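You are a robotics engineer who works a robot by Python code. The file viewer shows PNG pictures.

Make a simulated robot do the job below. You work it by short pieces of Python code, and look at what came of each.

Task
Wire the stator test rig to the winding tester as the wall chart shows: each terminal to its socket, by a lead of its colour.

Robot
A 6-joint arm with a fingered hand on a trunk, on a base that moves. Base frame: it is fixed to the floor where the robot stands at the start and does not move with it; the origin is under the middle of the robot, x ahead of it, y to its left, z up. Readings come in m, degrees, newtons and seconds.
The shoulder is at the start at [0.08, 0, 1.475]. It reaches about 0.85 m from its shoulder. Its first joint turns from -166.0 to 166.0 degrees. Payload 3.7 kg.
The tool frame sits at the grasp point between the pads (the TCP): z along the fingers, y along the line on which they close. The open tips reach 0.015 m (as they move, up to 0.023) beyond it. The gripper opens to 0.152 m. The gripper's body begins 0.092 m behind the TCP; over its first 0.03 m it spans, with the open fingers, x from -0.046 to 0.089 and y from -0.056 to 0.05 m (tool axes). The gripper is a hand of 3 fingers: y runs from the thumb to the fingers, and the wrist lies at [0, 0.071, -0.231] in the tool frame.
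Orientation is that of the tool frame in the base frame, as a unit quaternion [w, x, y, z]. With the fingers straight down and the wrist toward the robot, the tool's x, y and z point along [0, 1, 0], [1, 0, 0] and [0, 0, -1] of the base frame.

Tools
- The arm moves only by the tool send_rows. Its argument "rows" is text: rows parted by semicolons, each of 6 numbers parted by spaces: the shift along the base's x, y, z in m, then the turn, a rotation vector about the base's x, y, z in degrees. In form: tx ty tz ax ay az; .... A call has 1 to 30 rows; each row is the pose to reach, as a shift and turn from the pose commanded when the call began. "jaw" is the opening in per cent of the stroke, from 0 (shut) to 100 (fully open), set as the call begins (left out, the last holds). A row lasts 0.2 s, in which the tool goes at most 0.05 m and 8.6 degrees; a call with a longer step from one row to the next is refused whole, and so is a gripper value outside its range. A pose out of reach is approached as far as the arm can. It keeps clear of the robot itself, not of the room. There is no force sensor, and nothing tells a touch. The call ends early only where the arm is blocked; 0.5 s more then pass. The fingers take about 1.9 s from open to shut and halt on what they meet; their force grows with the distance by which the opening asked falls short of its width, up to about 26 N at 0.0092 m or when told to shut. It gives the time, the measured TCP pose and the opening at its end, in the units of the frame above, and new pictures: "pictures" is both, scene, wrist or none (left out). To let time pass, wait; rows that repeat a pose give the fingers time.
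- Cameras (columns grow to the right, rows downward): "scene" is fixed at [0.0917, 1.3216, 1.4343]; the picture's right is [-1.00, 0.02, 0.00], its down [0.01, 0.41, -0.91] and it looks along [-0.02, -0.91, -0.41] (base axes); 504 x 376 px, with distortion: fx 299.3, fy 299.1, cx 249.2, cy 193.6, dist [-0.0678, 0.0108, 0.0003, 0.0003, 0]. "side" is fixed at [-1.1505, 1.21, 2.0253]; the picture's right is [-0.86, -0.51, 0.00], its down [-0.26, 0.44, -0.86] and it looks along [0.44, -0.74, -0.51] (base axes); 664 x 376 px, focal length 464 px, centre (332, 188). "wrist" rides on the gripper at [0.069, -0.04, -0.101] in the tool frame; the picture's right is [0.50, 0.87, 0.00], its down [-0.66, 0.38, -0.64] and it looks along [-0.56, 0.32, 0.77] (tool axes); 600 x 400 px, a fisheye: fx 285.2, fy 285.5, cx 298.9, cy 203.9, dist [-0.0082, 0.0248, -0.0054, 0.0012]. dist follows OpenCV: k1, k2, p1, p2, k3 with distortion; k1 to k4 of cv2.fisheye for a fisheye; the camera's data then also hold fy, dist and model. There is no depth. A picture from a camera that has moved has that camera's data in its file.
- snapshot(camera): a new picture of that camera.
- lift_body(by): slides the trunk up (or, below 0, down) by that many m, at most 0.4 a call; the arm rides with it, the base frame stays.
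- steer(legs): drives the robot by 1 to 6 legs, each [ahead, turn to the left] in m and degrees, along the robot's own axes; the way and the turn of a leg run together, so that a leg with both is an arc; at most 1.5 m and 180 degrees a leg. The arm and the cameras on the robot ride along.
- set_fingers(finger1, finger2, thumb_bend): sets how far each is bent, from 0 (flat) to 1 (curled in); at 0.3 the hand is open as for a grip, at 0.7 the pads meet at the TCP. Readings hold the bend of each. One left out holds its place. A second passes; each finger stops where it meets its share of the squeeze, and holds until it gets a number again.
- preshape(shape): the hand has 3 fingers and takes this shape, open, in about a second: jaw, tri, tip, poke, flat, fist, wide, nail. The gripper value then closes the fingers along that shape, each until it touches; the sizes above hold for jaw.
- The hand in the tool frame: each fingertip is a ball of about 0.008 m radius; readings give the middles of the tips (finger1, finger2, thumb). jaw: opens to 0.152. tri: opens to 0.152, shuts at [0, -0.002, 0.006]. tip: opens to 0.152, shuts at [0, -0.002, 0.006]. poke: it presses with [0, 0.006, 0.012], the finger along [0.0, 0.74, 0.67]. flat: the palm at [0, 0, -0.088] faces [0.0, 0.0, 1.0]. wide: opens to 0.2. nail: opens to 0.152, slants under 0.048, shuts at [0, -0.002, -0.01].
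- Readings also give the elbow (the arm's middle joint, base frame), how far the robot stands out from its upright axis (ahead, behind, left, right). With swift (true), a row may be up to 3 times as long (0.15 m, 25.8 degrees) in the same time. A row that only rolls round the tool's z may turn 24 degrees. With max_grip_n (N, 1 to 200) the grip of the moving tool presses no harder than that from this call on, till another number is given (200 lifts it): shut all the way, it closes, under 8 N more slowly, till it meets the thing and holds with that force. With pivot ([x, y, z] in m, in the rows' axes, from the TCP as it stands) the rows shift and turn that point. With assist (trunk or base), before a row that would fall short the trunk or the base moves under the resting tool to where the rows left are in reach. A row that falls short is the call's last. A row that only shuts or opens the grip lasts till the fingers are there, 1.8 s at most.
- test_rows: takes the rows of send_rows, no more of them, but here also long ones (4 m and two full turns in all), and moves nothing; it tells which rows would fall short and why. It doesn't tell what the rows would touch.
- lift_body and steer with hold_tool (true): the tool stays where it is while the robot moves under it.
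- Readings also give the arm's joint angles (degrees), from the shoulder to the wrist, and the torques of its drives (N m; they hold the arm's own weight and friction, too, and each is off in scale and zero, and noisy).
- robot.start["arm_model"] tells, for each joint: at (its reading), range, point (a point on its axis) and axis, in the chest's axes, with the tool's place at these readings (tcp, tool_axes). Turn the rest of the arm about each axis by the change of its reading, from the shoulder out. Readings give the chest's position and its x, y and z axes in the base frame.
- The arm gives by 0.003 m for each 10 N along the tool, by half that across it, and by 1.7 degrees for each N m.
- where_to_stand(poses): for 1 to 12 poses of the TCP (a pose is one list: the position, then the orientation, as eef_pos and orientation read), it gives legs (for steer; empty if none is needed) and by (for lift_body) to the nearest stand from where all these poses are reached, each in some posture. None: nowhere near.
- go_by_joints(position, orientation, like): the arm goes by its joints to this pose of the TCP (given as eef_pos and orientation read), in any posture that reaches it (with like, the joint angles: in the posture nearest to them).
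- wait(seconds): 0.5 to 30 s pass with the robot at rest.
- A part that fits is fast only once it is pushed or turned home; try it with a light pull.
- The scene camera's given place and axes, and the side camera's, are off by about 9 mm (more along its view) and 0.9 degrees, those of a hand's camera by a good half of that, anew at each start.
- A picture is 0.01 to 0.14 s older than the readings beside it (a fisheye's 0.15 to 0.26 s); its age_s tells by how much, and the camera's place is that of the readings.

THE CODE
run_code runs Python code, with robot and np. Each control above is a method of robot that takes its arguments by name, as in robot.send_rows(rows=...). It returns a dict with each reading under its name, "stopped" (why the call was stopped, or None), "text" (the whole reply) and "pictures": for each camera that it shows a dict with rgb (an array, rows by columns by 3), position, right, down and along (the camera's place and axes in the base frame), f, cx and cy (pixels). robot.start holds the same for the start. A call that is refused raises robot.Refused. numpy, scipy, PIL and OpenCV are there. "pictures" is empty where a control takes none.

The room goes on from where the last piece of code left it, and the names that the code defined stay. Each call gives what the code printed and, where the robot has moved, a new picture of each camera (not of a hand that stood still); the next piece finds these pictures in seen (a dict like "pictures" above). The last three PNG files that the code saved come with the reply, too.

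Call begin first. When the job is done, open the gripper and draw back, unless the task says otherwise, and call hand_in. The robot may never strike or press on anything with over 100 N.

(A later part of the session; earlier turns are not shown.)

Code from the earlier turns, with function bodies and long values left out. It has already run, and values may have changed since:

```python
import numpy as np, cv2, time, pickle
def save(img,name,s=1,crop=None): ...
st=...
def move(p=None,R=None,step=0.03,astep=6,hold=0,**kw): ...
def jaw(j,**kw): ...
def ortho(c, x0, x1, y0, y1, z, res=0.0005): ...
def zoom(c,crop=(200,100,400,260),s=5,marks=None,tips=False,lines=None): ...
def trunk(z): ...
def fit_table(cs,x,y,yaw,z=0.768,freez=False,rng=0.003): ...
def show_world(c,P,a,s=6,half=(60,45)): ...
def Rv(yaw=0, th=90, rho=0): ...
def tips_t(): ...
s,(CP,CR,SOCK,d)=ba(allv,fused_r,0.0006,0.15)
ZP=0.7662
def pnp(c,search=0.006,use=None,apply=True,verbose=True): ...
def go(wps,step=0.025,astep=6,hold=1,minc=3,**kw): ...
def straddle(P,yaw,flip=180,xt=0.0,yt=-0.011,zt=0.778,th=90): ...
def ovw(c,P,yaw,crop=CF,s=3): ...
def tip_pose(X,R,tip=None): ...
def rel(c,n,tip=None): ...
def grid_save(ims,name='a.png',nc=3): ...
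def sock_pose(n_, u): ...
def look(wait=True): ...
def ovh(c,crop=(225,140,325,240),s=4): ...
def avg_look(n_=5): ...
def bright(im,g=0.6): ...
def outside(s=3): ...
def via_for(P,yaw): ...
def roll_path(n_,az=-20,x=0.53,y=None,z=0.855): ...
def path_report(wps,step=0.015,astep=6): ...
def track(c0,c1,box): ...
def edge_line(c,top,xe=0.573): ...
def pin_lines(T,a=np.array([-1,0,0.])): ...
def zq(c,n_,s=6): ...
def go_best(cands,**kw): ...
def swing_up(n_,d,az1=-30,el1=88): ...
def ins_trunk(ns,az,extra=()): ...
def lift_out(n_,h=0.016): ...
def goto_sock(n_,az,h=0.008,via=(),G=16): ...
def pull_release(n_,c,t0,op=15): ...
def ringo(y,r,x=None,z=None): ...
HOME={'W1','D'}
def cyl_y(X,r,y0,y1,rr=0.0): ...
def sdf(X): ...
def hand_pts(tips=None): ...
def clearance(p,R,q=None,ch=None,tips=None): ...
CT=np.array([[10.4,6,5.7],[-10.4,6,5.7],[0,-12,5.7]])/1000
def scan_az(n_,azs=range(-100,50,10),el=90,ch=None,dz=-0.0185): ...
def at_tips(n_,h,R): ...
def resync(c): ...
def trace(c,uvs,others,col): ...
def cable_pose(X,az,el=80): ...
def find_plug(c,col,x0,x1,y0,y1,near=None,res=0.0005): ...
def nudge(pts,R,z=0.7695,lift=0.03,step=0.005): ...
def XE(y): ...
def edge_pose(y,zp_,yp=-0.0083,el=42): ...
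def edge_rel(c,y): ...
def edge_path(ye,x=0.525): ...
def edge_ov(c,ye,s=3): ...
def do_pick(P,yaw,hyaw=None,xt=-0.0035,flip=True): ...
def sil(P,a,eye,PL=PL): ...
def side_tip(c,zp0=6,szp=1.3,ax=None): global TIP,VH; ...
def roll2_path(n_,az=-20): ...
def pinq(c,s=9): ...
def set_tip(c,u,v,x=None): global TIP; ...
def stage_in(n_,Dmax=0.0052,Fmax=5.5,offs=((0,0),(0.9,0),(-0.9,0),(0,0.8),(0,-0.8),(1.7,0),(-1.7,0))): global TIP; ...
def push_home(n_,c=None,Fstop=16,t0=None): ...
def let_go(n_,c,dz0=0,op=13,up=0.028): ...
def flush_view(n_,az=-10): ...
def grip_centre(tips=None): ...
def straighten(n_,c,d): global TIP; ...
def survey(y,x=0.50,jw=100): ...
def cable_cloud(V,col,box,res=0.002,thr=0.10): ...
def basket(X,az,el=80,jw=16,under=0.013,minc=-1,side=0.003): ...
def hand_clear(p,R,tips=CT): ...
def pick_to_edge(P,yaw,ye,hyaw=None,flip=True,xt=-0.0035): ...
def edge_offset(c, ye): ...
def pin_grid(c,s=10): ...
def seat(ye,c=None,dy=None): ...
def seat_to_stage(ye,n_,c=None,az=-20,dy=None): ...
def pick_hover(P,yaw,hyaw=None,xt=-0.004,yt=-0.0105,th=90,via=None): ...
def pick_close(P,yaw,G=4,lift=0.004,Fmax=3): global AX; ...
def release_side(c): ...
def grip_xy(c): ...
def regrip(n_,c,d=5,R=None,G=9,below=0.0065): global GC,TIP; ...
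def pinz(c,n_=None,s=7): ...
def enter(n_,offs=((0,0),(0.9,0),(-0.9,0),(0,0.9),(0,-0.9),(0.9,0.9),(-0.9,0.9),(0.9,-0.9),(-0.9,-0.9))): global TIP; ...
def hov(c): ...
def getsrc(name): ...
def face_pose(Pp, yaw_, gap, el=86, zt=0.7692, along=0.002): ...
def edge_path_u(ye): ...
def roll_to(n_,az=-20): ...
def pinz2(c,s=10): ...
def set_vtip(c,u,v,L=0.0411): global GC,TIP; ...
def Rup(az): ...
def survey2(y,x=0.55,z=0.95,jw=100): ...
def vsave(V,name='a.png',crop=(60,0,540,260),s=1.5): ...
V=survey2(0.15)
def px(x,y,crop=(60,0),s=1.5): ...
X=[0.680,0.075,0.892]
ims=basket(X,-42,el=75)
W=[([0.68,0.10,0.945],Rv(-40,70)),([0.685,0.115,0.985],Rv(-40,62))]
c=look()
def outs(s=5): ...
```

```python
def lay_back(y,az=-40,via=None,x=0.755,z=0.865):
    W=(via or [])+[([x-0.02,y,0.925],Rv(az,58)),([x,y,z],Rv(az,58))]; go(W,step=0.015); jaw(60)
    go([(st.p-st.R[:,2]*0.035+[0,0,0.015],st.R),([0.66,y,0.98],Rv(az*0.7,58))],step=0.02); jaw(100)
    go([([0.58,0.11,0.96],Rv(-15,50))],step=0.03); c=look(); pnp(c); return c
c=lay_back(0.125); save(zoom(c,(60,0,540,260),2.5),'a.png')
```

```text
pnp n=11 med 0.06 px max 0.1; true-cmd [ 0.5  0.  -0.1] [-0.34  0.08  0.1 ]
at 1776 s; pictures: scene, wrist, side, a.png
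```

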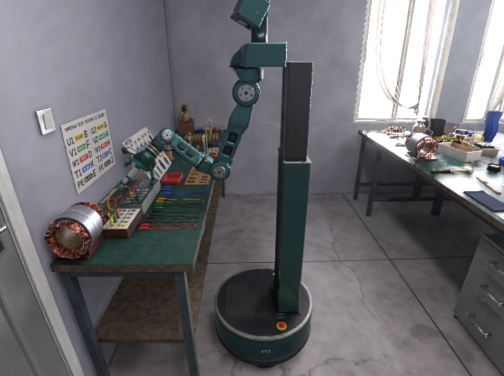

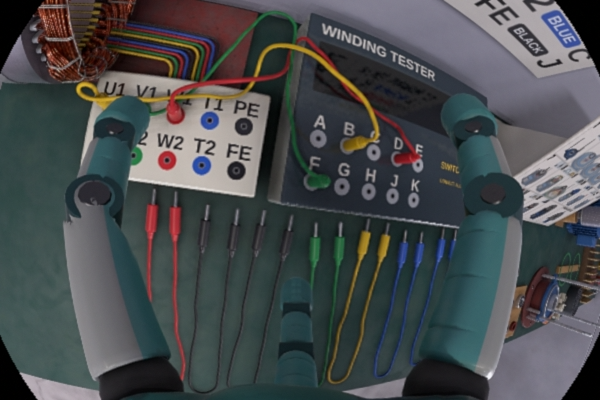

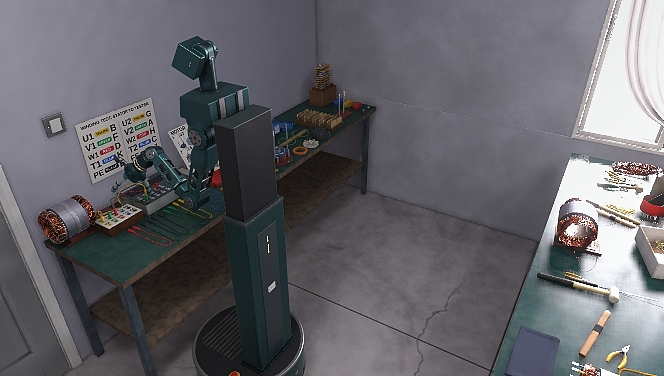

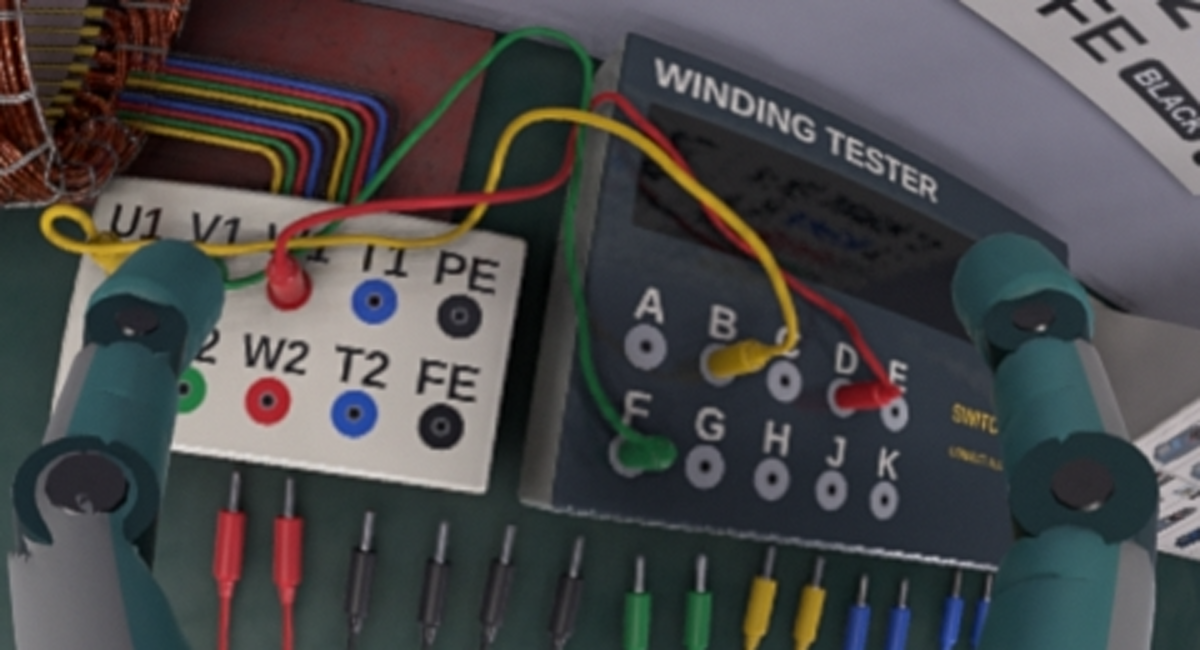

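```python
print(HOME); H0=set(HOME); print(CT)
for n_ in ['T1','PE','A','C','E','U2','V2','W2','T2','FE','G','H','J','K']:
    HOME.clear(); HOME.update(set(SOCK)-{n_})
    print(n_,' '.join('%d:%.0f%s/%d'%(a,cl[0],cl[2][0],m) for a,m,cl in scan_az(n_,azs=range(-90,40,15))))
print('side grip')
TS=np.array([[5.2,3.0,7.4],[-5.7,2.8,6.6],[-0.1,-19.9,5.3]])/1000; TR=np.array([[19,12,10],[-18,11,10],[0,-24,9]])/1000
for n_ in ['U2','V2','W2','T2','FE','G','H','J','K']:
    for lab,ex in (('all',set()),('noR',{dict(U2='V2',V2='W2',W2='T2',T2='FE',G='H',H='J',J='K').get(n_,'')})):
        HOME.clear(); HOME.update(set(SOCK)-{n_}-ex); o=[]
        for az in (-30,-20,-10,0,15):
            R=Rv(az,2); p=tip_pose(SOCK[n_]+[0,0,-0.005],R,np.array([-0.036,-0.008,0.0045]))
            o.append('%d:%.0f,%.0f'%(az,clearance(p,R,tips=TS)[0],clearance(p+R@[0.008,0.0015,-0.009],R,tips=TR)[0]))
        print(n_,lab,' '.join(o))
HOME.clear(); HOME.update(H0)
```

```text
{'D', 'F', 'V1', 'U1', 'W1', 'B'}
[[ 0.0104  0.006   0.0057]
 [-0.0104  0.006   0.0057]
 [ 0.     -0.012   0.0057]]
T1 -90:4p/0 -75:-1p/2 -60:-3p/19 -45:-1p/36 -30:2p/36 -15:-1p/25 0:-3p/-99 15:-1p/-99 30:4p/-99
PE -90:4p/-4 -75:10p/6 -60:10p/23 -45:4p/39 -30:2p/34 -15:-1p/23 0:-3p/-99 15:-1p/-99 30:4p/-99
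A -90:4p/-3 -75:-1p/14 -60:-3p/30 -45:-1p/35 -30:2p/30 -15:4p/-99 0:10p/-99 15:10p/-99 30:4p/-99
C -90:4p/5 -75:-1p/22 -60:-3p/38 -45:-1p/35 -30:2p/-99 -15:-1p/-99 0:-3p/-99 15:-1p/-99 30:4p/-99
E -90:4p/13 -75:10p/31 -60:10p/30 -45:4p/-99 -30:2p/-99 -15:-1p/-99 0:-3p/-99 15:-1p/-99 30:4p/-99
U2 -90:1s/13 -75:-4s/-4 -60:-3p/5 -45:-1p/22 -30:-1s/37 -15:-7s/31 0:-10s/24 15:-6s/19 30:1s/-99
V2 -90:2p/9 -75:-1p/-8 -60:-3p/9 -45:-1p/25 -30:4p/34 -15:-1p/28 0:-3p/21 15:-1p/15 30:2p/-99
W2 -90:2p/5 -75:-1p/-4 -60:-3p/13 -45:-1p/29 -30:4p/31 -15:-1p/25 0:-3p/18 15:-1p/12 30:2p/-99
T2 -90:2p/0 -75:-1p/0 -60:-3p/17 -45:-1p/32 -30:4p/29 -15:-1p/22 0:-3p/16 15:-1p/10 30:2p/-99
FE -90:2p/-4 -75:4p/4 -60:10p/20 -45:10p/33 -30:4p/27 -15:-1p/20 0:-3p/13 15:-1p/8 30:2p/-99
G -90:2p/1 -75:-1p/17 -60:-3p/32 -45:-1p/27 -30:4p/21 -15:-1p/14 0:-3p/8 15:-1p/-99 30:2p/-99
H -90:2p/5 -75:-1p/21 -60:-3p/33 -45:-1p/27 -30:4p/20 -15:-1p/14 0:-3p/8 15:-1p/-99 30:2p/-99
J -90:2p/9 -75:-1p/25 -60:-3p/32 -45:-1p/26 -30:4p/20 -15:-1p/14 0:-3p/-99 15:-1p/-99 30:2p/-99
K -90:2p/13 -75:4p/29 -60:10p/33 -45:10p/27 -30:4p/21 -15:-1p/-99 0:-3p/-99 15:-1p/-99 30:2p/-99
side grip
U2 all -30:4,6 -20:3,5 -10:1,4 0:-0,2 15:-5,-4
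U2 noR -30:4,6 -20:3,5 -10:1,4 0:-0,3 15:-5,-2
V2 all -30:-7,-4 -20:-3,0 -10:1,4 0:-0,2 15:-5,-4
V2 noR -30:-7,-4 -20:-3,0 -10:1,4 0:-0,3 15:-5,-2
W2 all -30:-7,-4 -20:-3,0 -10:1,4 0:-0,2 15:-5,-4
W2 noR -30:-7,-4 -20:-3,0 -10:1,4 0:-0,3 15:-5,-2
T2 all -30:-7,-4 -20:-3,0 -10:2,4 0:-0,2 15:-4,-4
T2 noR -30:-7,-4 -20:-3,0 -10:2,4 0:-0,3 15:-4,-2
FE all -30:-7,-4 -20:-3,0 -10:2,4 0:-0,3 15:0,3
FE noR -30:-7,-4 -20:-3,0 -10:2,4 0:-0,3 15:0,3
G all -30:-7,-4 -20:-3,0 -10:-0,3 0:-2,1 15:-7,-4
G noR -30:-7,-4 -20:-3,0 -10:-0,3 0:-2,1 15:-7,-3
H all -30:-7,-4 -20:-3,0 -10:-0,3 0:-1,1 15:-7,-4
H noR -30:-7,-4 -20:-3,0 -10:-0,3 0:-1,1 15:-7,-3
J all -30:-7,-4 -20:-3,0 -10:-0,3 0:-1,1 15:-7,-4
J noR -30:-7,-4 -20:-3,0 -10:-0,3 0:-1,1 15:-7,-3
K all -30:-7,-4 -20:-3,0 -10:-0,3 0:-1,1 15:-7,-3
K noR -30:-7,-4 -20:-3,0 -10:-0,3 0:-1,1 15:-7,-3
at 1776 s; pictures: none, as the robot has not moved
```

```python
go([([0.51,0.08,0.88],Rv(-10,55))],step=0.03); c=avg_look(3); pnp(c); resync(c)
o=ortho(c,0.44,0.62,-0.08,0.20,ZP,0.00025); save(bright(o,0.6),'a.png')
for y in (0.142,0.109,0.081,0.047): print(fit_table([c],0.529,y,0,z=ZP,rng=0.0045))
```

```text
pnp n=9 med 0.03 px max 0.1; true-cmd [0.4 0.4 0.1] [-0.29 -0.05  0.02]
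(array([0.5276, 0.142 , 0.7662]), np.float64(4.670850367557756), np.float64(2.317191416792486))
(array([0.5273, 0.111 , 0.7662]), np.float64(-1.8855401947090606), np.float64(2.357630978840058))
(array([0.5307, 0.0818, 0.7662]), np.float64(-4.547077371552849), np.float64(2.441018664270193))
(array([0.5275, 0.0478, 0.7662]), np.float64(-4.179680873929302), np.float64(2.508086891885438))
at 1778 s; pictures: scene, wrist, side, a.png
```

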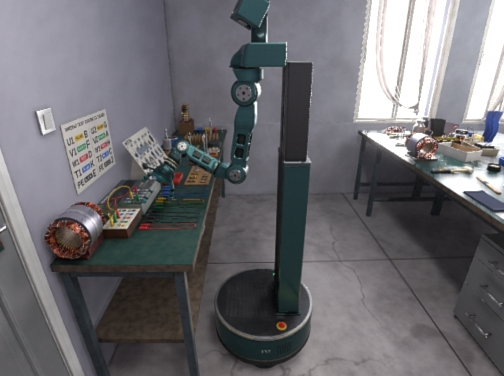

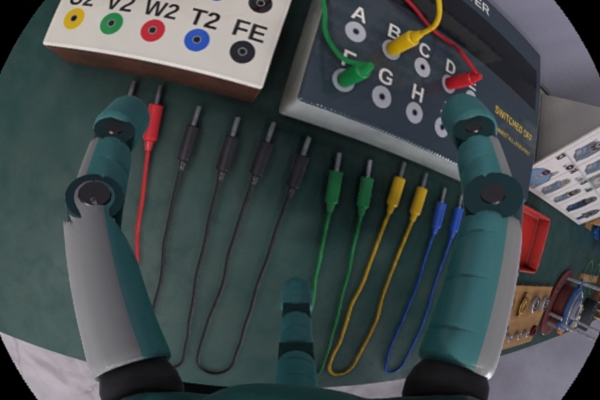

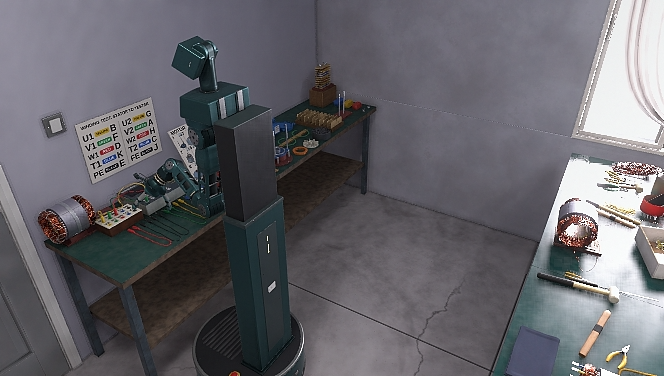

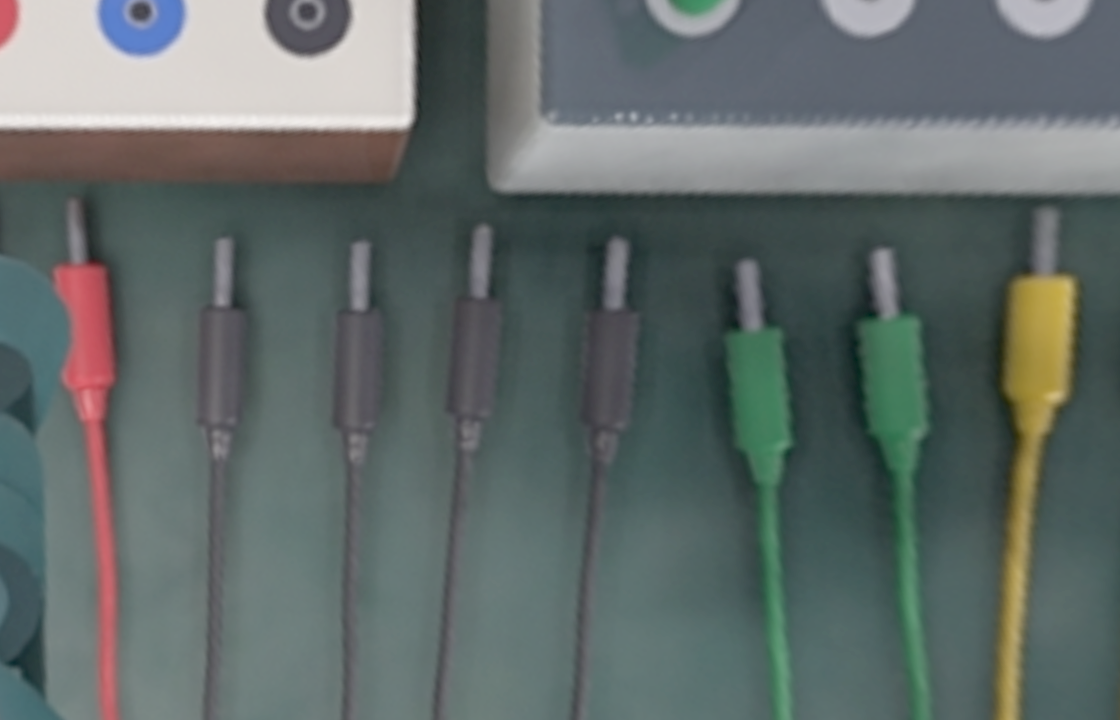

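```python
P=np.array([0.5275,0.0478,ZP]); yaw=-4.0
c,P,yaw=do_pick(P,yaw); save(bright(ovw(c,P,yaw),0.6),'a.png')
```

```text
trunk 1.39 margin 24 (now 1.31: 10)
plug [0.5273 0.0481 0.7662] yaw -4.7 score 2.75
clearance at surface (-1.1, 'kn1', 'tester')
at 1797 s; pictures: scene, wrist, side, a.png
```

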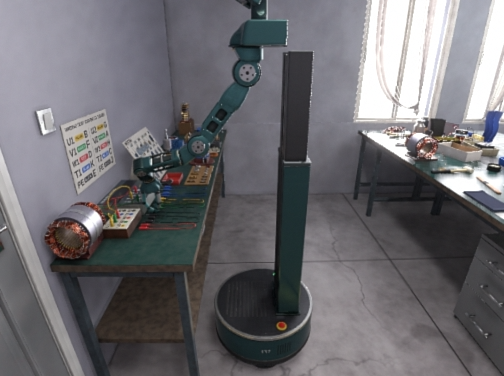

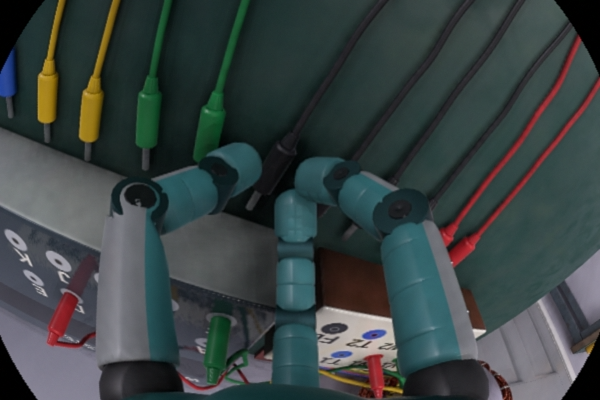

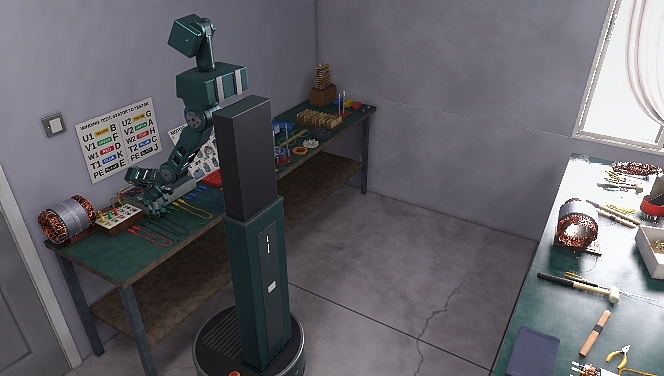

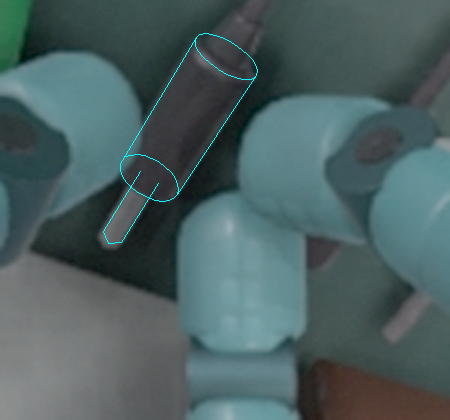

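```python
T_=np.array(st.r['fingertips'])
for hy,th in ((-4.7,90),(0,90),(3,90),(-4.7,87),(0,88)):
    print(hy,th,hand_clear(*straddle(P,hy,xt=-0.0035,yt=-0.0105,zt=0.770,th=th),T_))
p,R=straddle(P,0,xt=-0.0035,yt=-0.0105,zt=0.783,th=88); dev=c['fp']-c['cp']; move(p-dev,R,hold=1)
ye=-0.03
c,ims,held=pick_close(P,yaw)
if held:
    go(edge_path(ye),step=0.012,astep=5,minc=1); c=look(); print(tips_t(),edge_rel(c,ye)); ims.append(edge_ov(c,ye)[:420])
grid_save([bright(cv2.resize(i,(330,308)),0.65) for i in ims],nc=4)
```

```text
-4.7 90 (-1.1, 'kn1', 'tester')
0 90 (2.8, 'kn1', 'tester')
3 90 (5.3, 'kn1', 'tester')
-4.7 87 (1.0, 'kn1', 'tester')
0 88 (4.1, 'kn1', 'tester')
down at 0.765742080709089 [0.7688 0.7691 0.7686] [-1.7  0.6  7.2]
plug [0.5268 0.0477 0.7662] yaw -4.8 score 3.06 tool [ -3.7 -11.2   9.5]
[[6.2, 3.9, 6.8], [-6.0, 3.4, 7.0], [0.3, -21.0, 5.5]]
[[6.2, 3.9, 6.8], [-6.0, 3.4, 7.0], [0.3, -21.0, 5.5]]
HELD
[[6.2, 3.9, 6.8], [-6.0, 3.4, 7.0], [0.3, -21.0, 5.5]] [-8.9 25.8]
at 1813 s; pictures: scene, wrist, side, a.png
```

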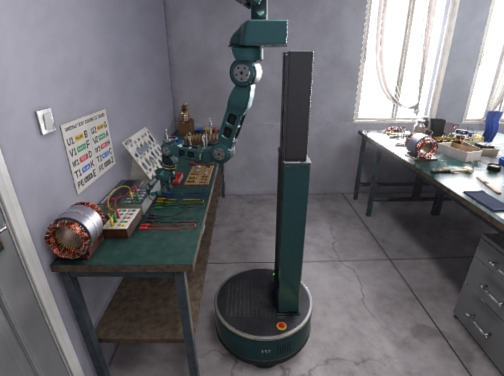

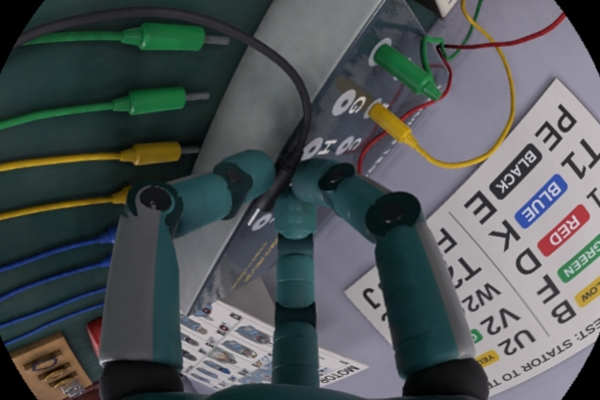

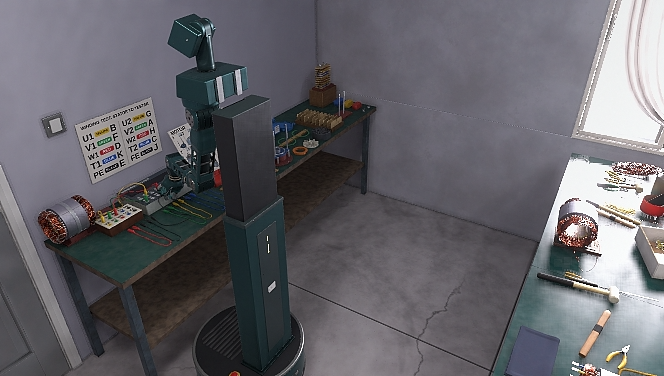

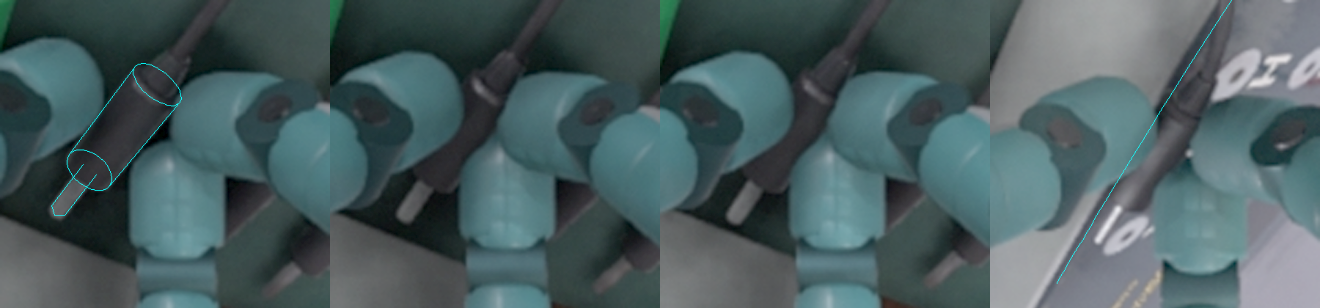

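```python
def seat_roll(ye,n_,az,c,tz=1.31):
    c,ims,ok=seat(ye,c=c); grid_save([bright(cv2.resize(i,(330,330)),0.75) for i in ims],nc=4)
    if ok:
        move(st.p+[-0.01,0,0.005],step=0.005); trunk(tz); c=roll_to(n_,az)
    return c,ok
n='K'; c,ok=seat_roll(ye,n,-20,c,tz=1.29); save(bright(ovh(c,(225,145,325,245)),0.6),'c.png')
```

```text
edge offset -2.0 rel -0.6
contact at 10.8 Ft [-0.   0.7 -5.8] [[6.2, 3.9, 6.8], [-6.0, 3.4, 7.0], [0.1, -19.5, 5.7]]
[[5.9, 2.7, 7.2], [-6.0, 3.4, 7.0], [-0.2, -19.9, 5.5]]
SEATED
pnp n=3 med 0.05 px max 0.1; true-cmd [ 1.1 -0.3 -1.6] [ 0.08  0.18 -0.54]
[[5.9, 2.7, 7.2], [-6.0, 3.4, 7.0], [-0.2, -19.9, 5.5]]
VH [ -4.   -7.9   5.9 -87.2   0.5] score 2.36 TIP [-36.9  -7.7   7.4] px [249.  230.7]
[-9.5  2.6  5.2]
grid origin 232 208 scale 10
at 1830 s; pictures: scene, wrist, side, a.png, b.png, c.png
```

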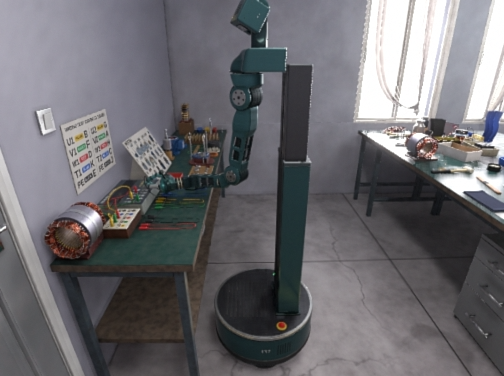

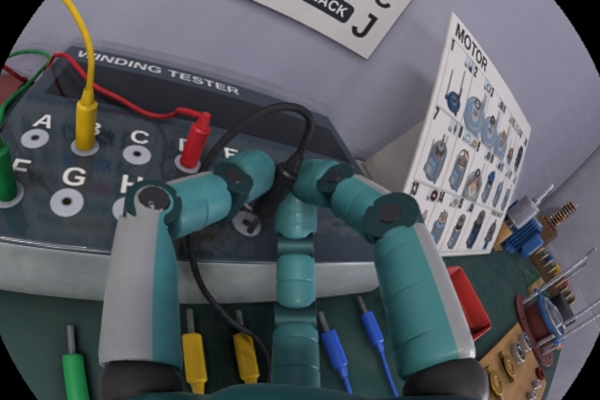

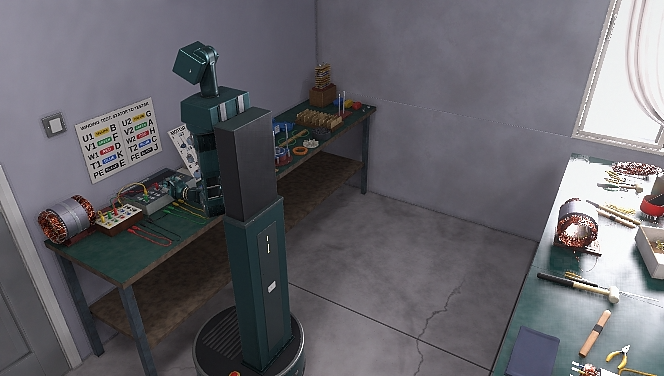

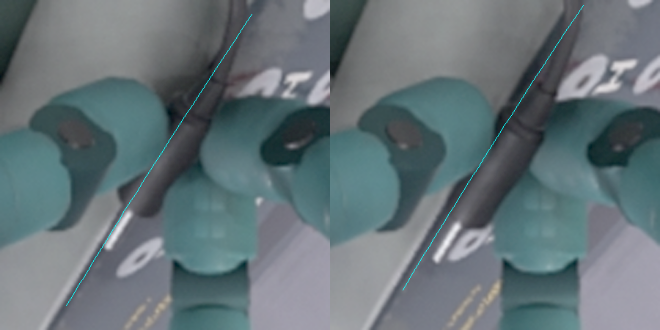

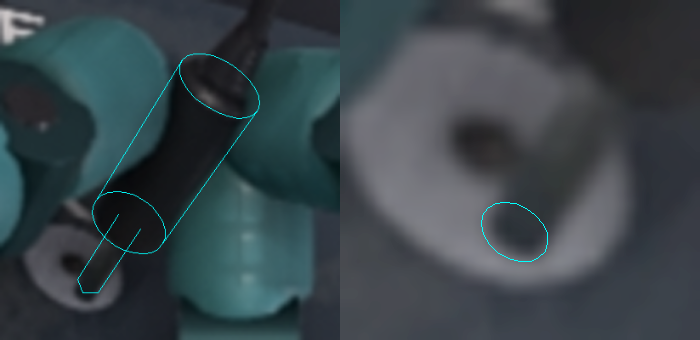

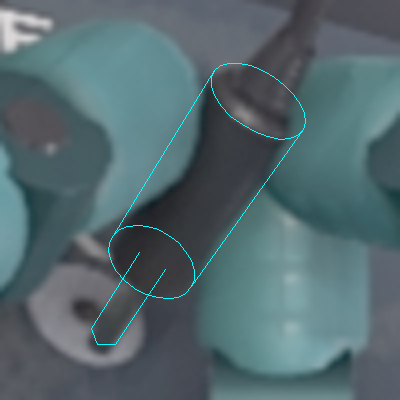

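```python
set_tip(c,249.8,230.0,AX-0.0327)
c,ims,d=stage_in(n); grid_save([bright(i,0.7) for i in ims],nc=4)
```

```text
TIP [-36.4  -7.4   7.6]
servo 4 [-0.1 -0.4  0.8]
dn [ 0.8 -0.3 -0.5] dev [ 1.4 -1.2 -1.1] F [ 1.8  0.4 -0.7] 
dn [ 0.9  0.  -2.5] dev [ 1.6 -0.8 -1.3] F [ 0.7  0.2 -0.3] 
dn [ 0.2 -0.1 -4.1] dev [ 0.7 -1.  -1. ] F [ 1.9 -0.2 -0.2] 
dn [ 0.3 -0.2 -5.4] dev [ 0.8 -1.1 -0.6] F [-0.2 -0.6  2.7] 
STAGED (0, 0) depth 5.4 [[5.9, 2.7, 7.2], [-6.0, 3.4, 7.0], [-0.2, -19.9, 5.5]]
at 1842 s; pictures: scene, wrist, side, a.png
```

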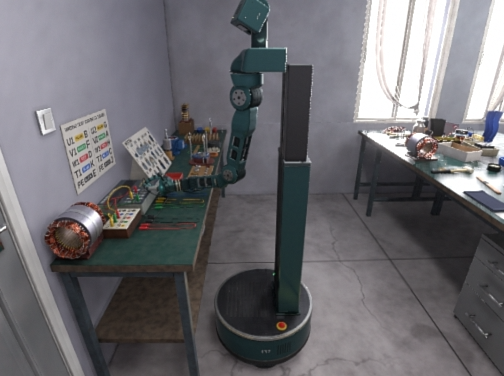

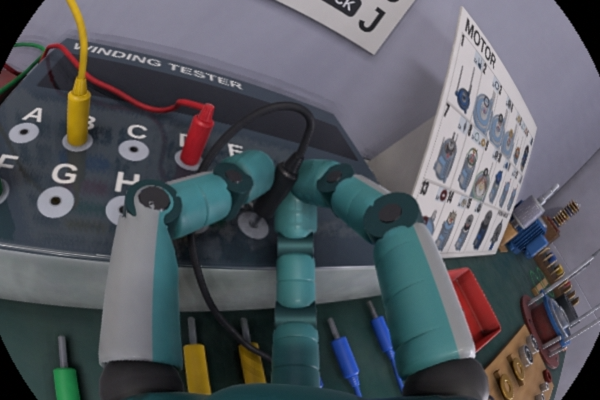

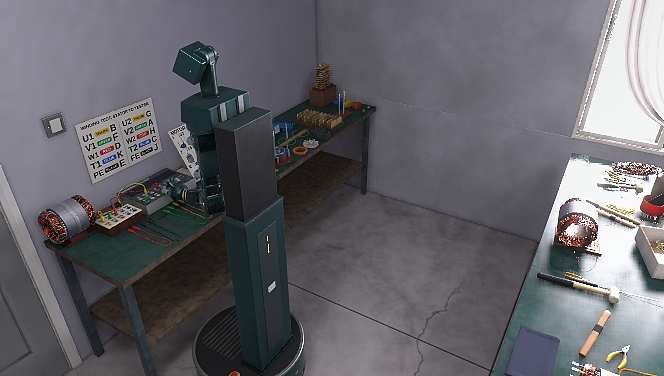

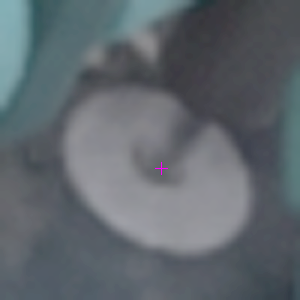

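```python
def stand(n_,d,tgt,az,c):
    release_side(c); move(st.p+[0,0,0.004],step=0.004,hold=1); c1=look(); ins_trunk([n_,tgt],az)
    c,u,ims=swing_up(n_,d,az1=az,el1=88); grid_save([bright(i,0.7) for i in ims]); return c,u
c,u=stand(n,d,'E',-65,c)
```

```text
trunk 1.30 margin 29 (now 1.30: 30)
standing [5.5 1.1 4.5] score 2.41
pnp n=2 med 0.01 px max 0.0; true-cmd [ 1.1 -0.6 -0.5] [-0.09  0.46 -0.09]
at 1859 s; pictures: scene, wrist, side, a.png
```

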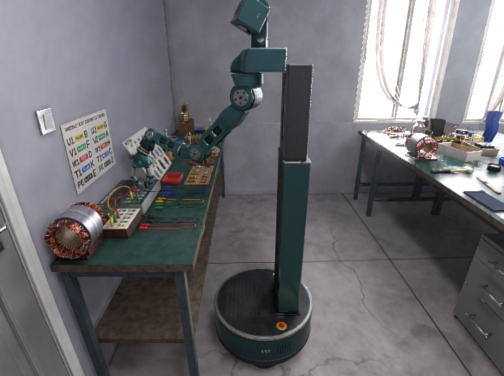

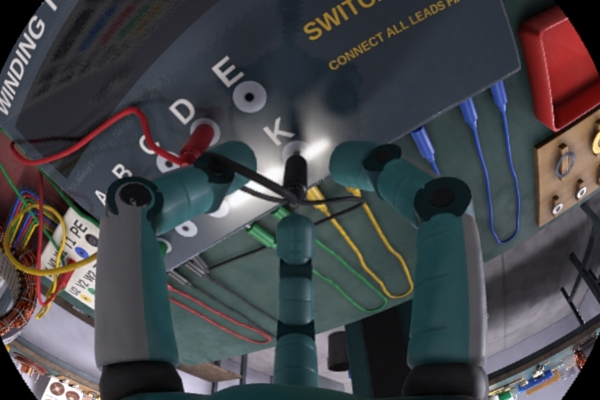

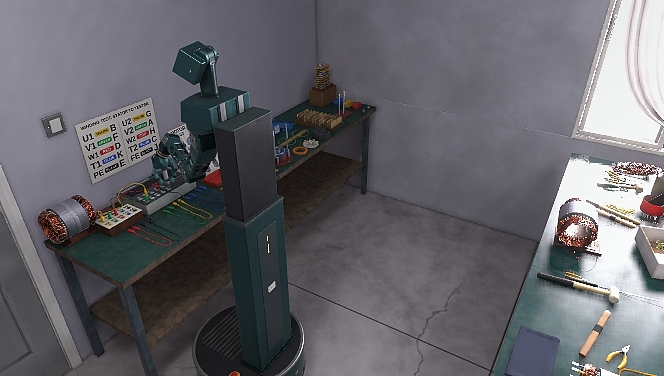

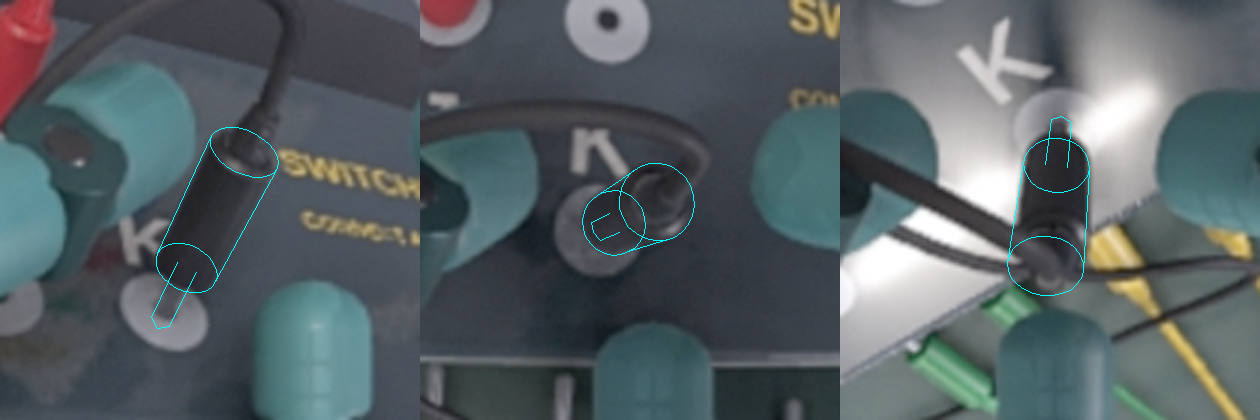

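```python
def take_up(n_,c,d,az,h=0.016,G=14):
    c=regrip(n_,c,d=d,R=Rv(az,90),G=9); c=lift_out(n_,h=h); jaw(0,max_grip_n=G); c=avg_look(3); pnp(c); print(tips_t())
    save(np.hstack([pinz2(c),bright(zoom(c,(250,120,350,220),4),0.7)]),'b.png'); return c
c=take_up(n,c,5.5,-65,h=0.012)
```

```text
grip off [ 1.7 -1.2] r 12.2 [[11.4, 6.0, 7.4], [-9.4, 4.7, 6.2], [0.0, -13.2, 7.1]]
grip off [0.4 0. ] r 12.2 [[11.4, 6.0, 7.4], [-9.4, 4.7, 6.2], [0.0, -13.2, 7.1]]
TIP [ 0.9 -0.6 47.5] lean 1.1 [[10.5, 6.0, 7.5], [-9.4, 4.7, 6.2], [0.0, -13.2, 7.1]]
lift [-0.7 -0.1 -0.2] dev [ 1.1 -1.  -0.7] F [-1.   0.2 -0.5] 
lift [-0.5  0.   5.9] dev [ 1.4 -0.9 -0.7] F [-0.8  0.1  0.2] 
pnp n=5 med 0.06 px max 0.3; true-cmd [ 1.4 -0.8 -0.8] [-0.39  0.04 -0.03]
[[10.5, 6.0, 7.5], [-8.2, 4.7, 5.7], [0.0, -13.2, 7.1]]
origin 276 135 scale 10 pred [294.2 147.4]
at 1871 s; pictures: scene, wrist, side, b.png
```

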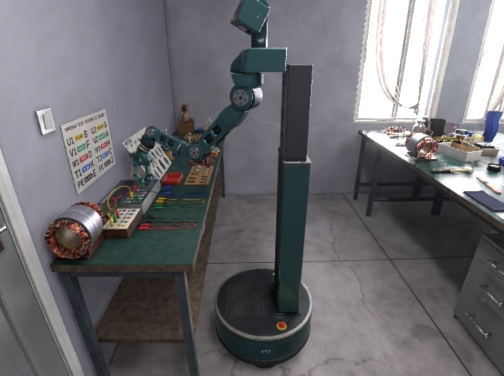

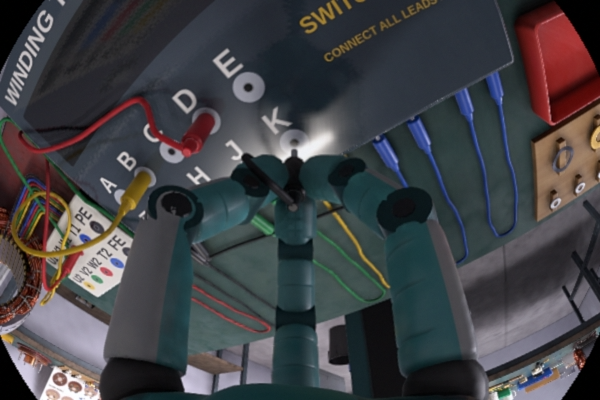

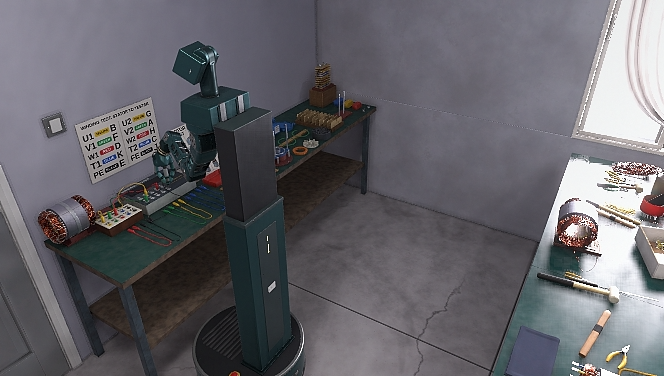

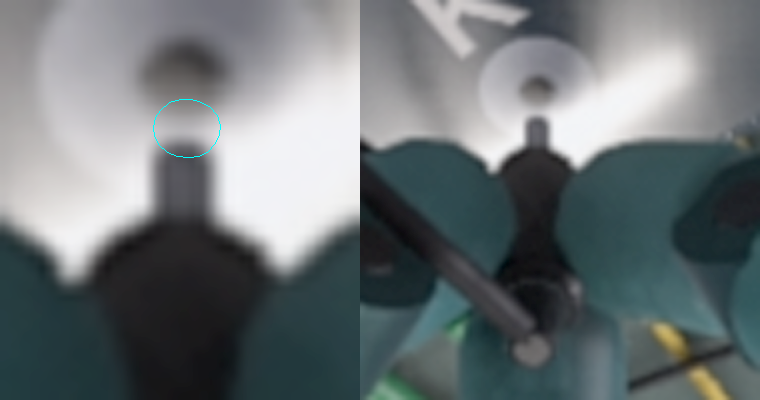

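```python
set_vtip(c,293.9,150.5,0.0407)
def carry_to(n_,az,via=(),h=0.007):
    R=Rup(az); W=[(tip_pose(np.array(v),R),R) for v in via]+[(tip_pose(SOCK[n_]+[0,0,h],R),R)]
    path_report(W); go(W,step=0.012,astep=5,minc=0); c=avg_look(3); pnp(c); print(rel(c,n_),tips_t())
    save(np.hstack([pinz2(c),bright(zoom(c,(250,110,350,210),4),0.7)]),'b.png'); return c
n='E'; c=carry_to(n,-65,via=[(0.62,-0.088,0.833)])
```

```text
TIP [-1.   0.2 47.3] tilt 4.5
margins [34, 41] jump 5 (22.3, 'dist2', 'plug')
pnp n=2 med 0.06 px max 0.1; true-cmd [ 1.1 -0.3 -0.6] [ 0.13  0.34 -0.03]
[ 0.8 -0.2  6.4] [[10.5, 6.0, 7.5], [-8.2, 4.7, 5.7], [0.0, -13.2, 7.1]]
origin 275 138 scale 10 pred [293.9 150.5]
at 1872 s; pictures: scene, wrist, side, b.png
```

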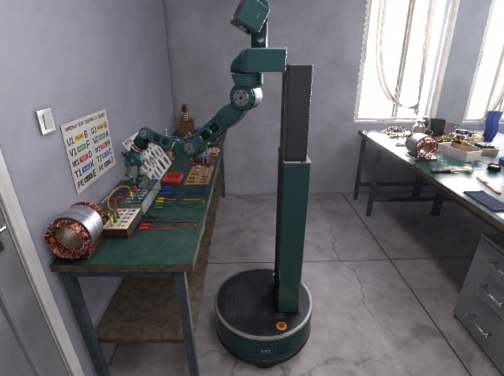

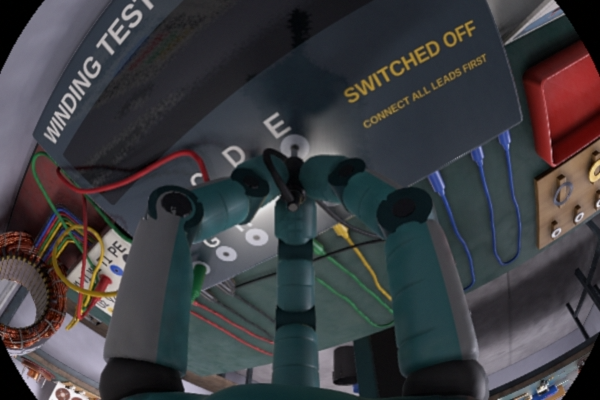

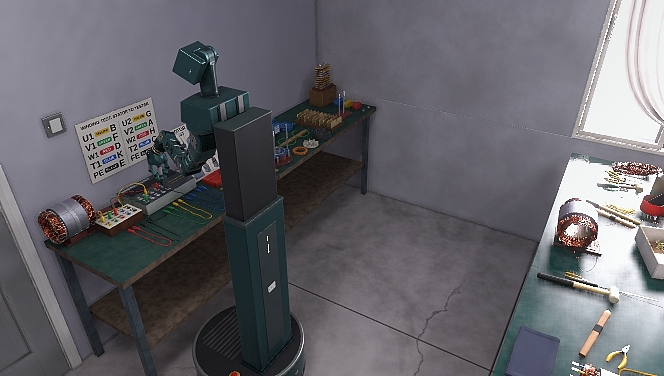

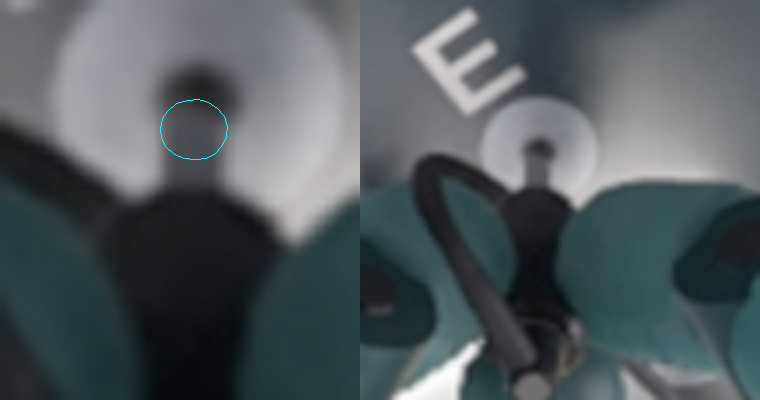

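```python
def plug_in(n_):
    c,t0,ims=enter(n_)
    c,t0,dep,dz0=push_home(n_,t0=t0); ims.append(cv2.resize(bright(zoom(c,(250,120,350,220),4),0.7),ims[0].shape[1::-1])); grid_save(ims,nc=4); return c,dz0
c,dz0=plug_in(n)
```

```text
servo 2 [-0.1 -0.4  2.1]
(0, 0) -0.6:1N 1.6:0N 3.8:0N 5.6:2N
start [-0.   0.7 -5.6] dev [ 0.8 -0.2 -0.8] F [ 0.  -0.2  1.4] 
5.6:0N 7.8:4N 11.7:4N 13.6:4N 14.3:8N 15.4:9N 16.0:13N 20.0:11N 20.4:14N 20.8:19N lat [1.2 0.1] [[10.5, 5.5, 5.1], [-7.8, 4.5, 4.1], [0.4, -11.6, 7.1]]
at 1892 s; pictures: scene, wrist, side, a.png
```

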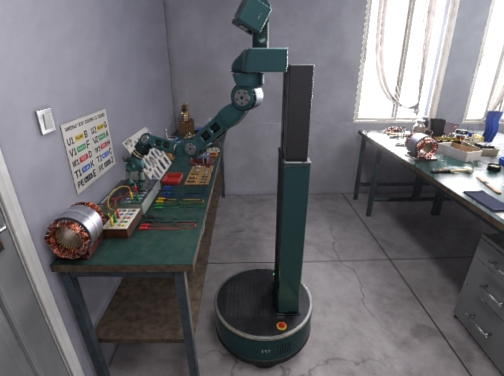

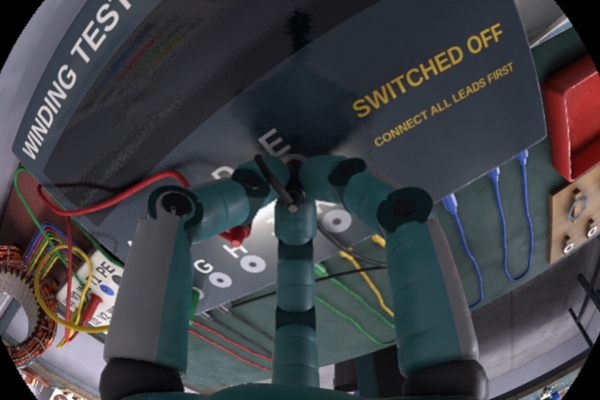

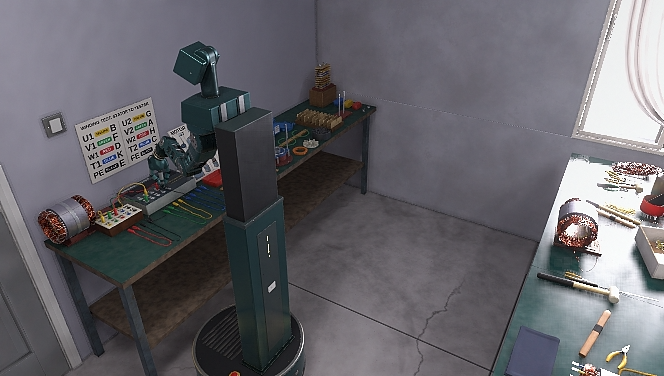

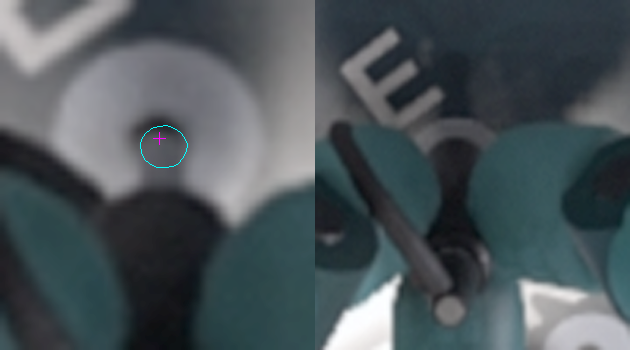

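```python
let_go(n,c,dz0,op=13,up=0.028); c=look(); ims=[bright(zoom(c,(200,100,400,260),2),0.7)]
jaw(25); move(st.p+[0,0,0.025],step=0.008,hold=1); c=look(); ims.append(bright(zoom(c,(200,100,400,260),2),0.7)); grid_save(ims,nc=2)
```

```text
at 1898 s; pictures: scene, wrist, side, a.png
```

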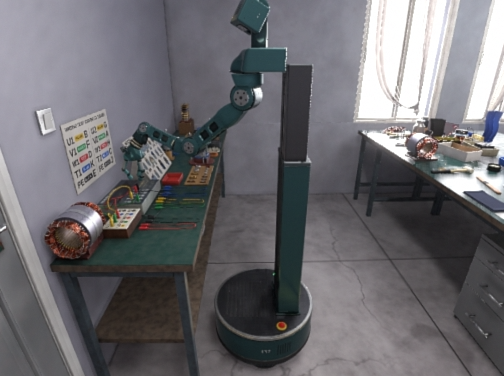

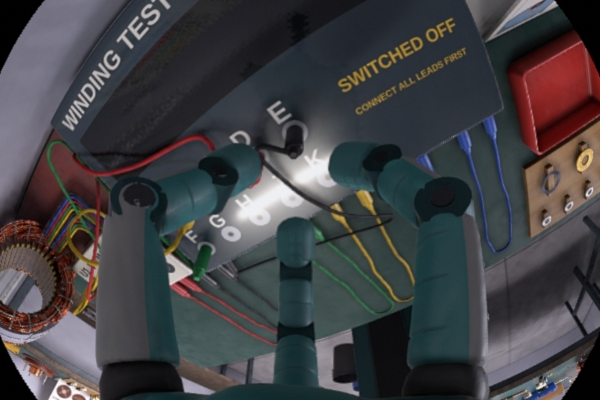

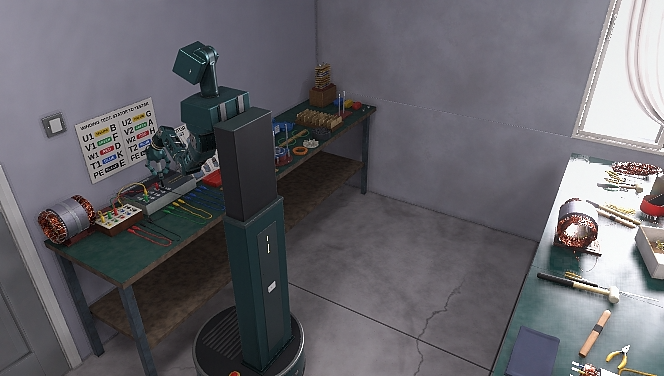

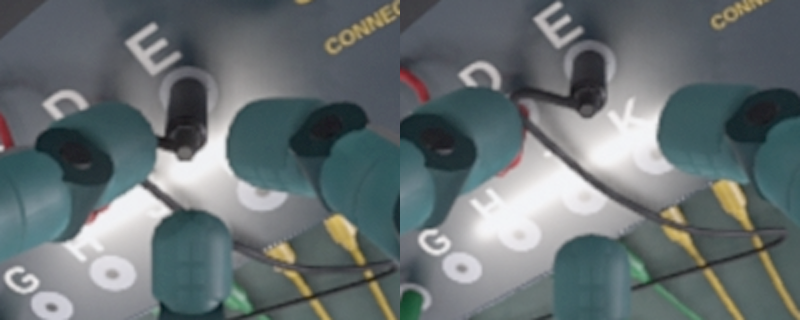

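```python
jaw(60); go([([0.60,-0.085,0.92],Rv(-40,65)),([0.565,-0.095,0.89],Rv(-10,25))],step=0.025); c=avg_look(2); pnp(c)
save(bright(show_world(c,*sock_pose(n,(18.6,0,0)),s=5,half=(45,45)),0.6),'b.png')
jaw(100); go([([0.50,0.07,0.90],Rv(-10,55))],step=0.03); c=avg_look(3); pnp(c); resync(c)
save(bright(ortho(c,0.36,0.66,-0.12,0.22,ZP,0.0004),0.6),'a.png')
```

```text
pnp n=4 med 0.04 px max 0.1; true-cmd [ 1.2 -1.4 -1. ] [-0.23  0.17 -0.66]
pnp n=10 med 0.05 px max 0.1; true-cmd [ 1.2 -1.6 -0.2] [-0.24 -0.27 -0.4 ]
at 1907 s; pictures: scene, wrist, side, b.png, a.png
```

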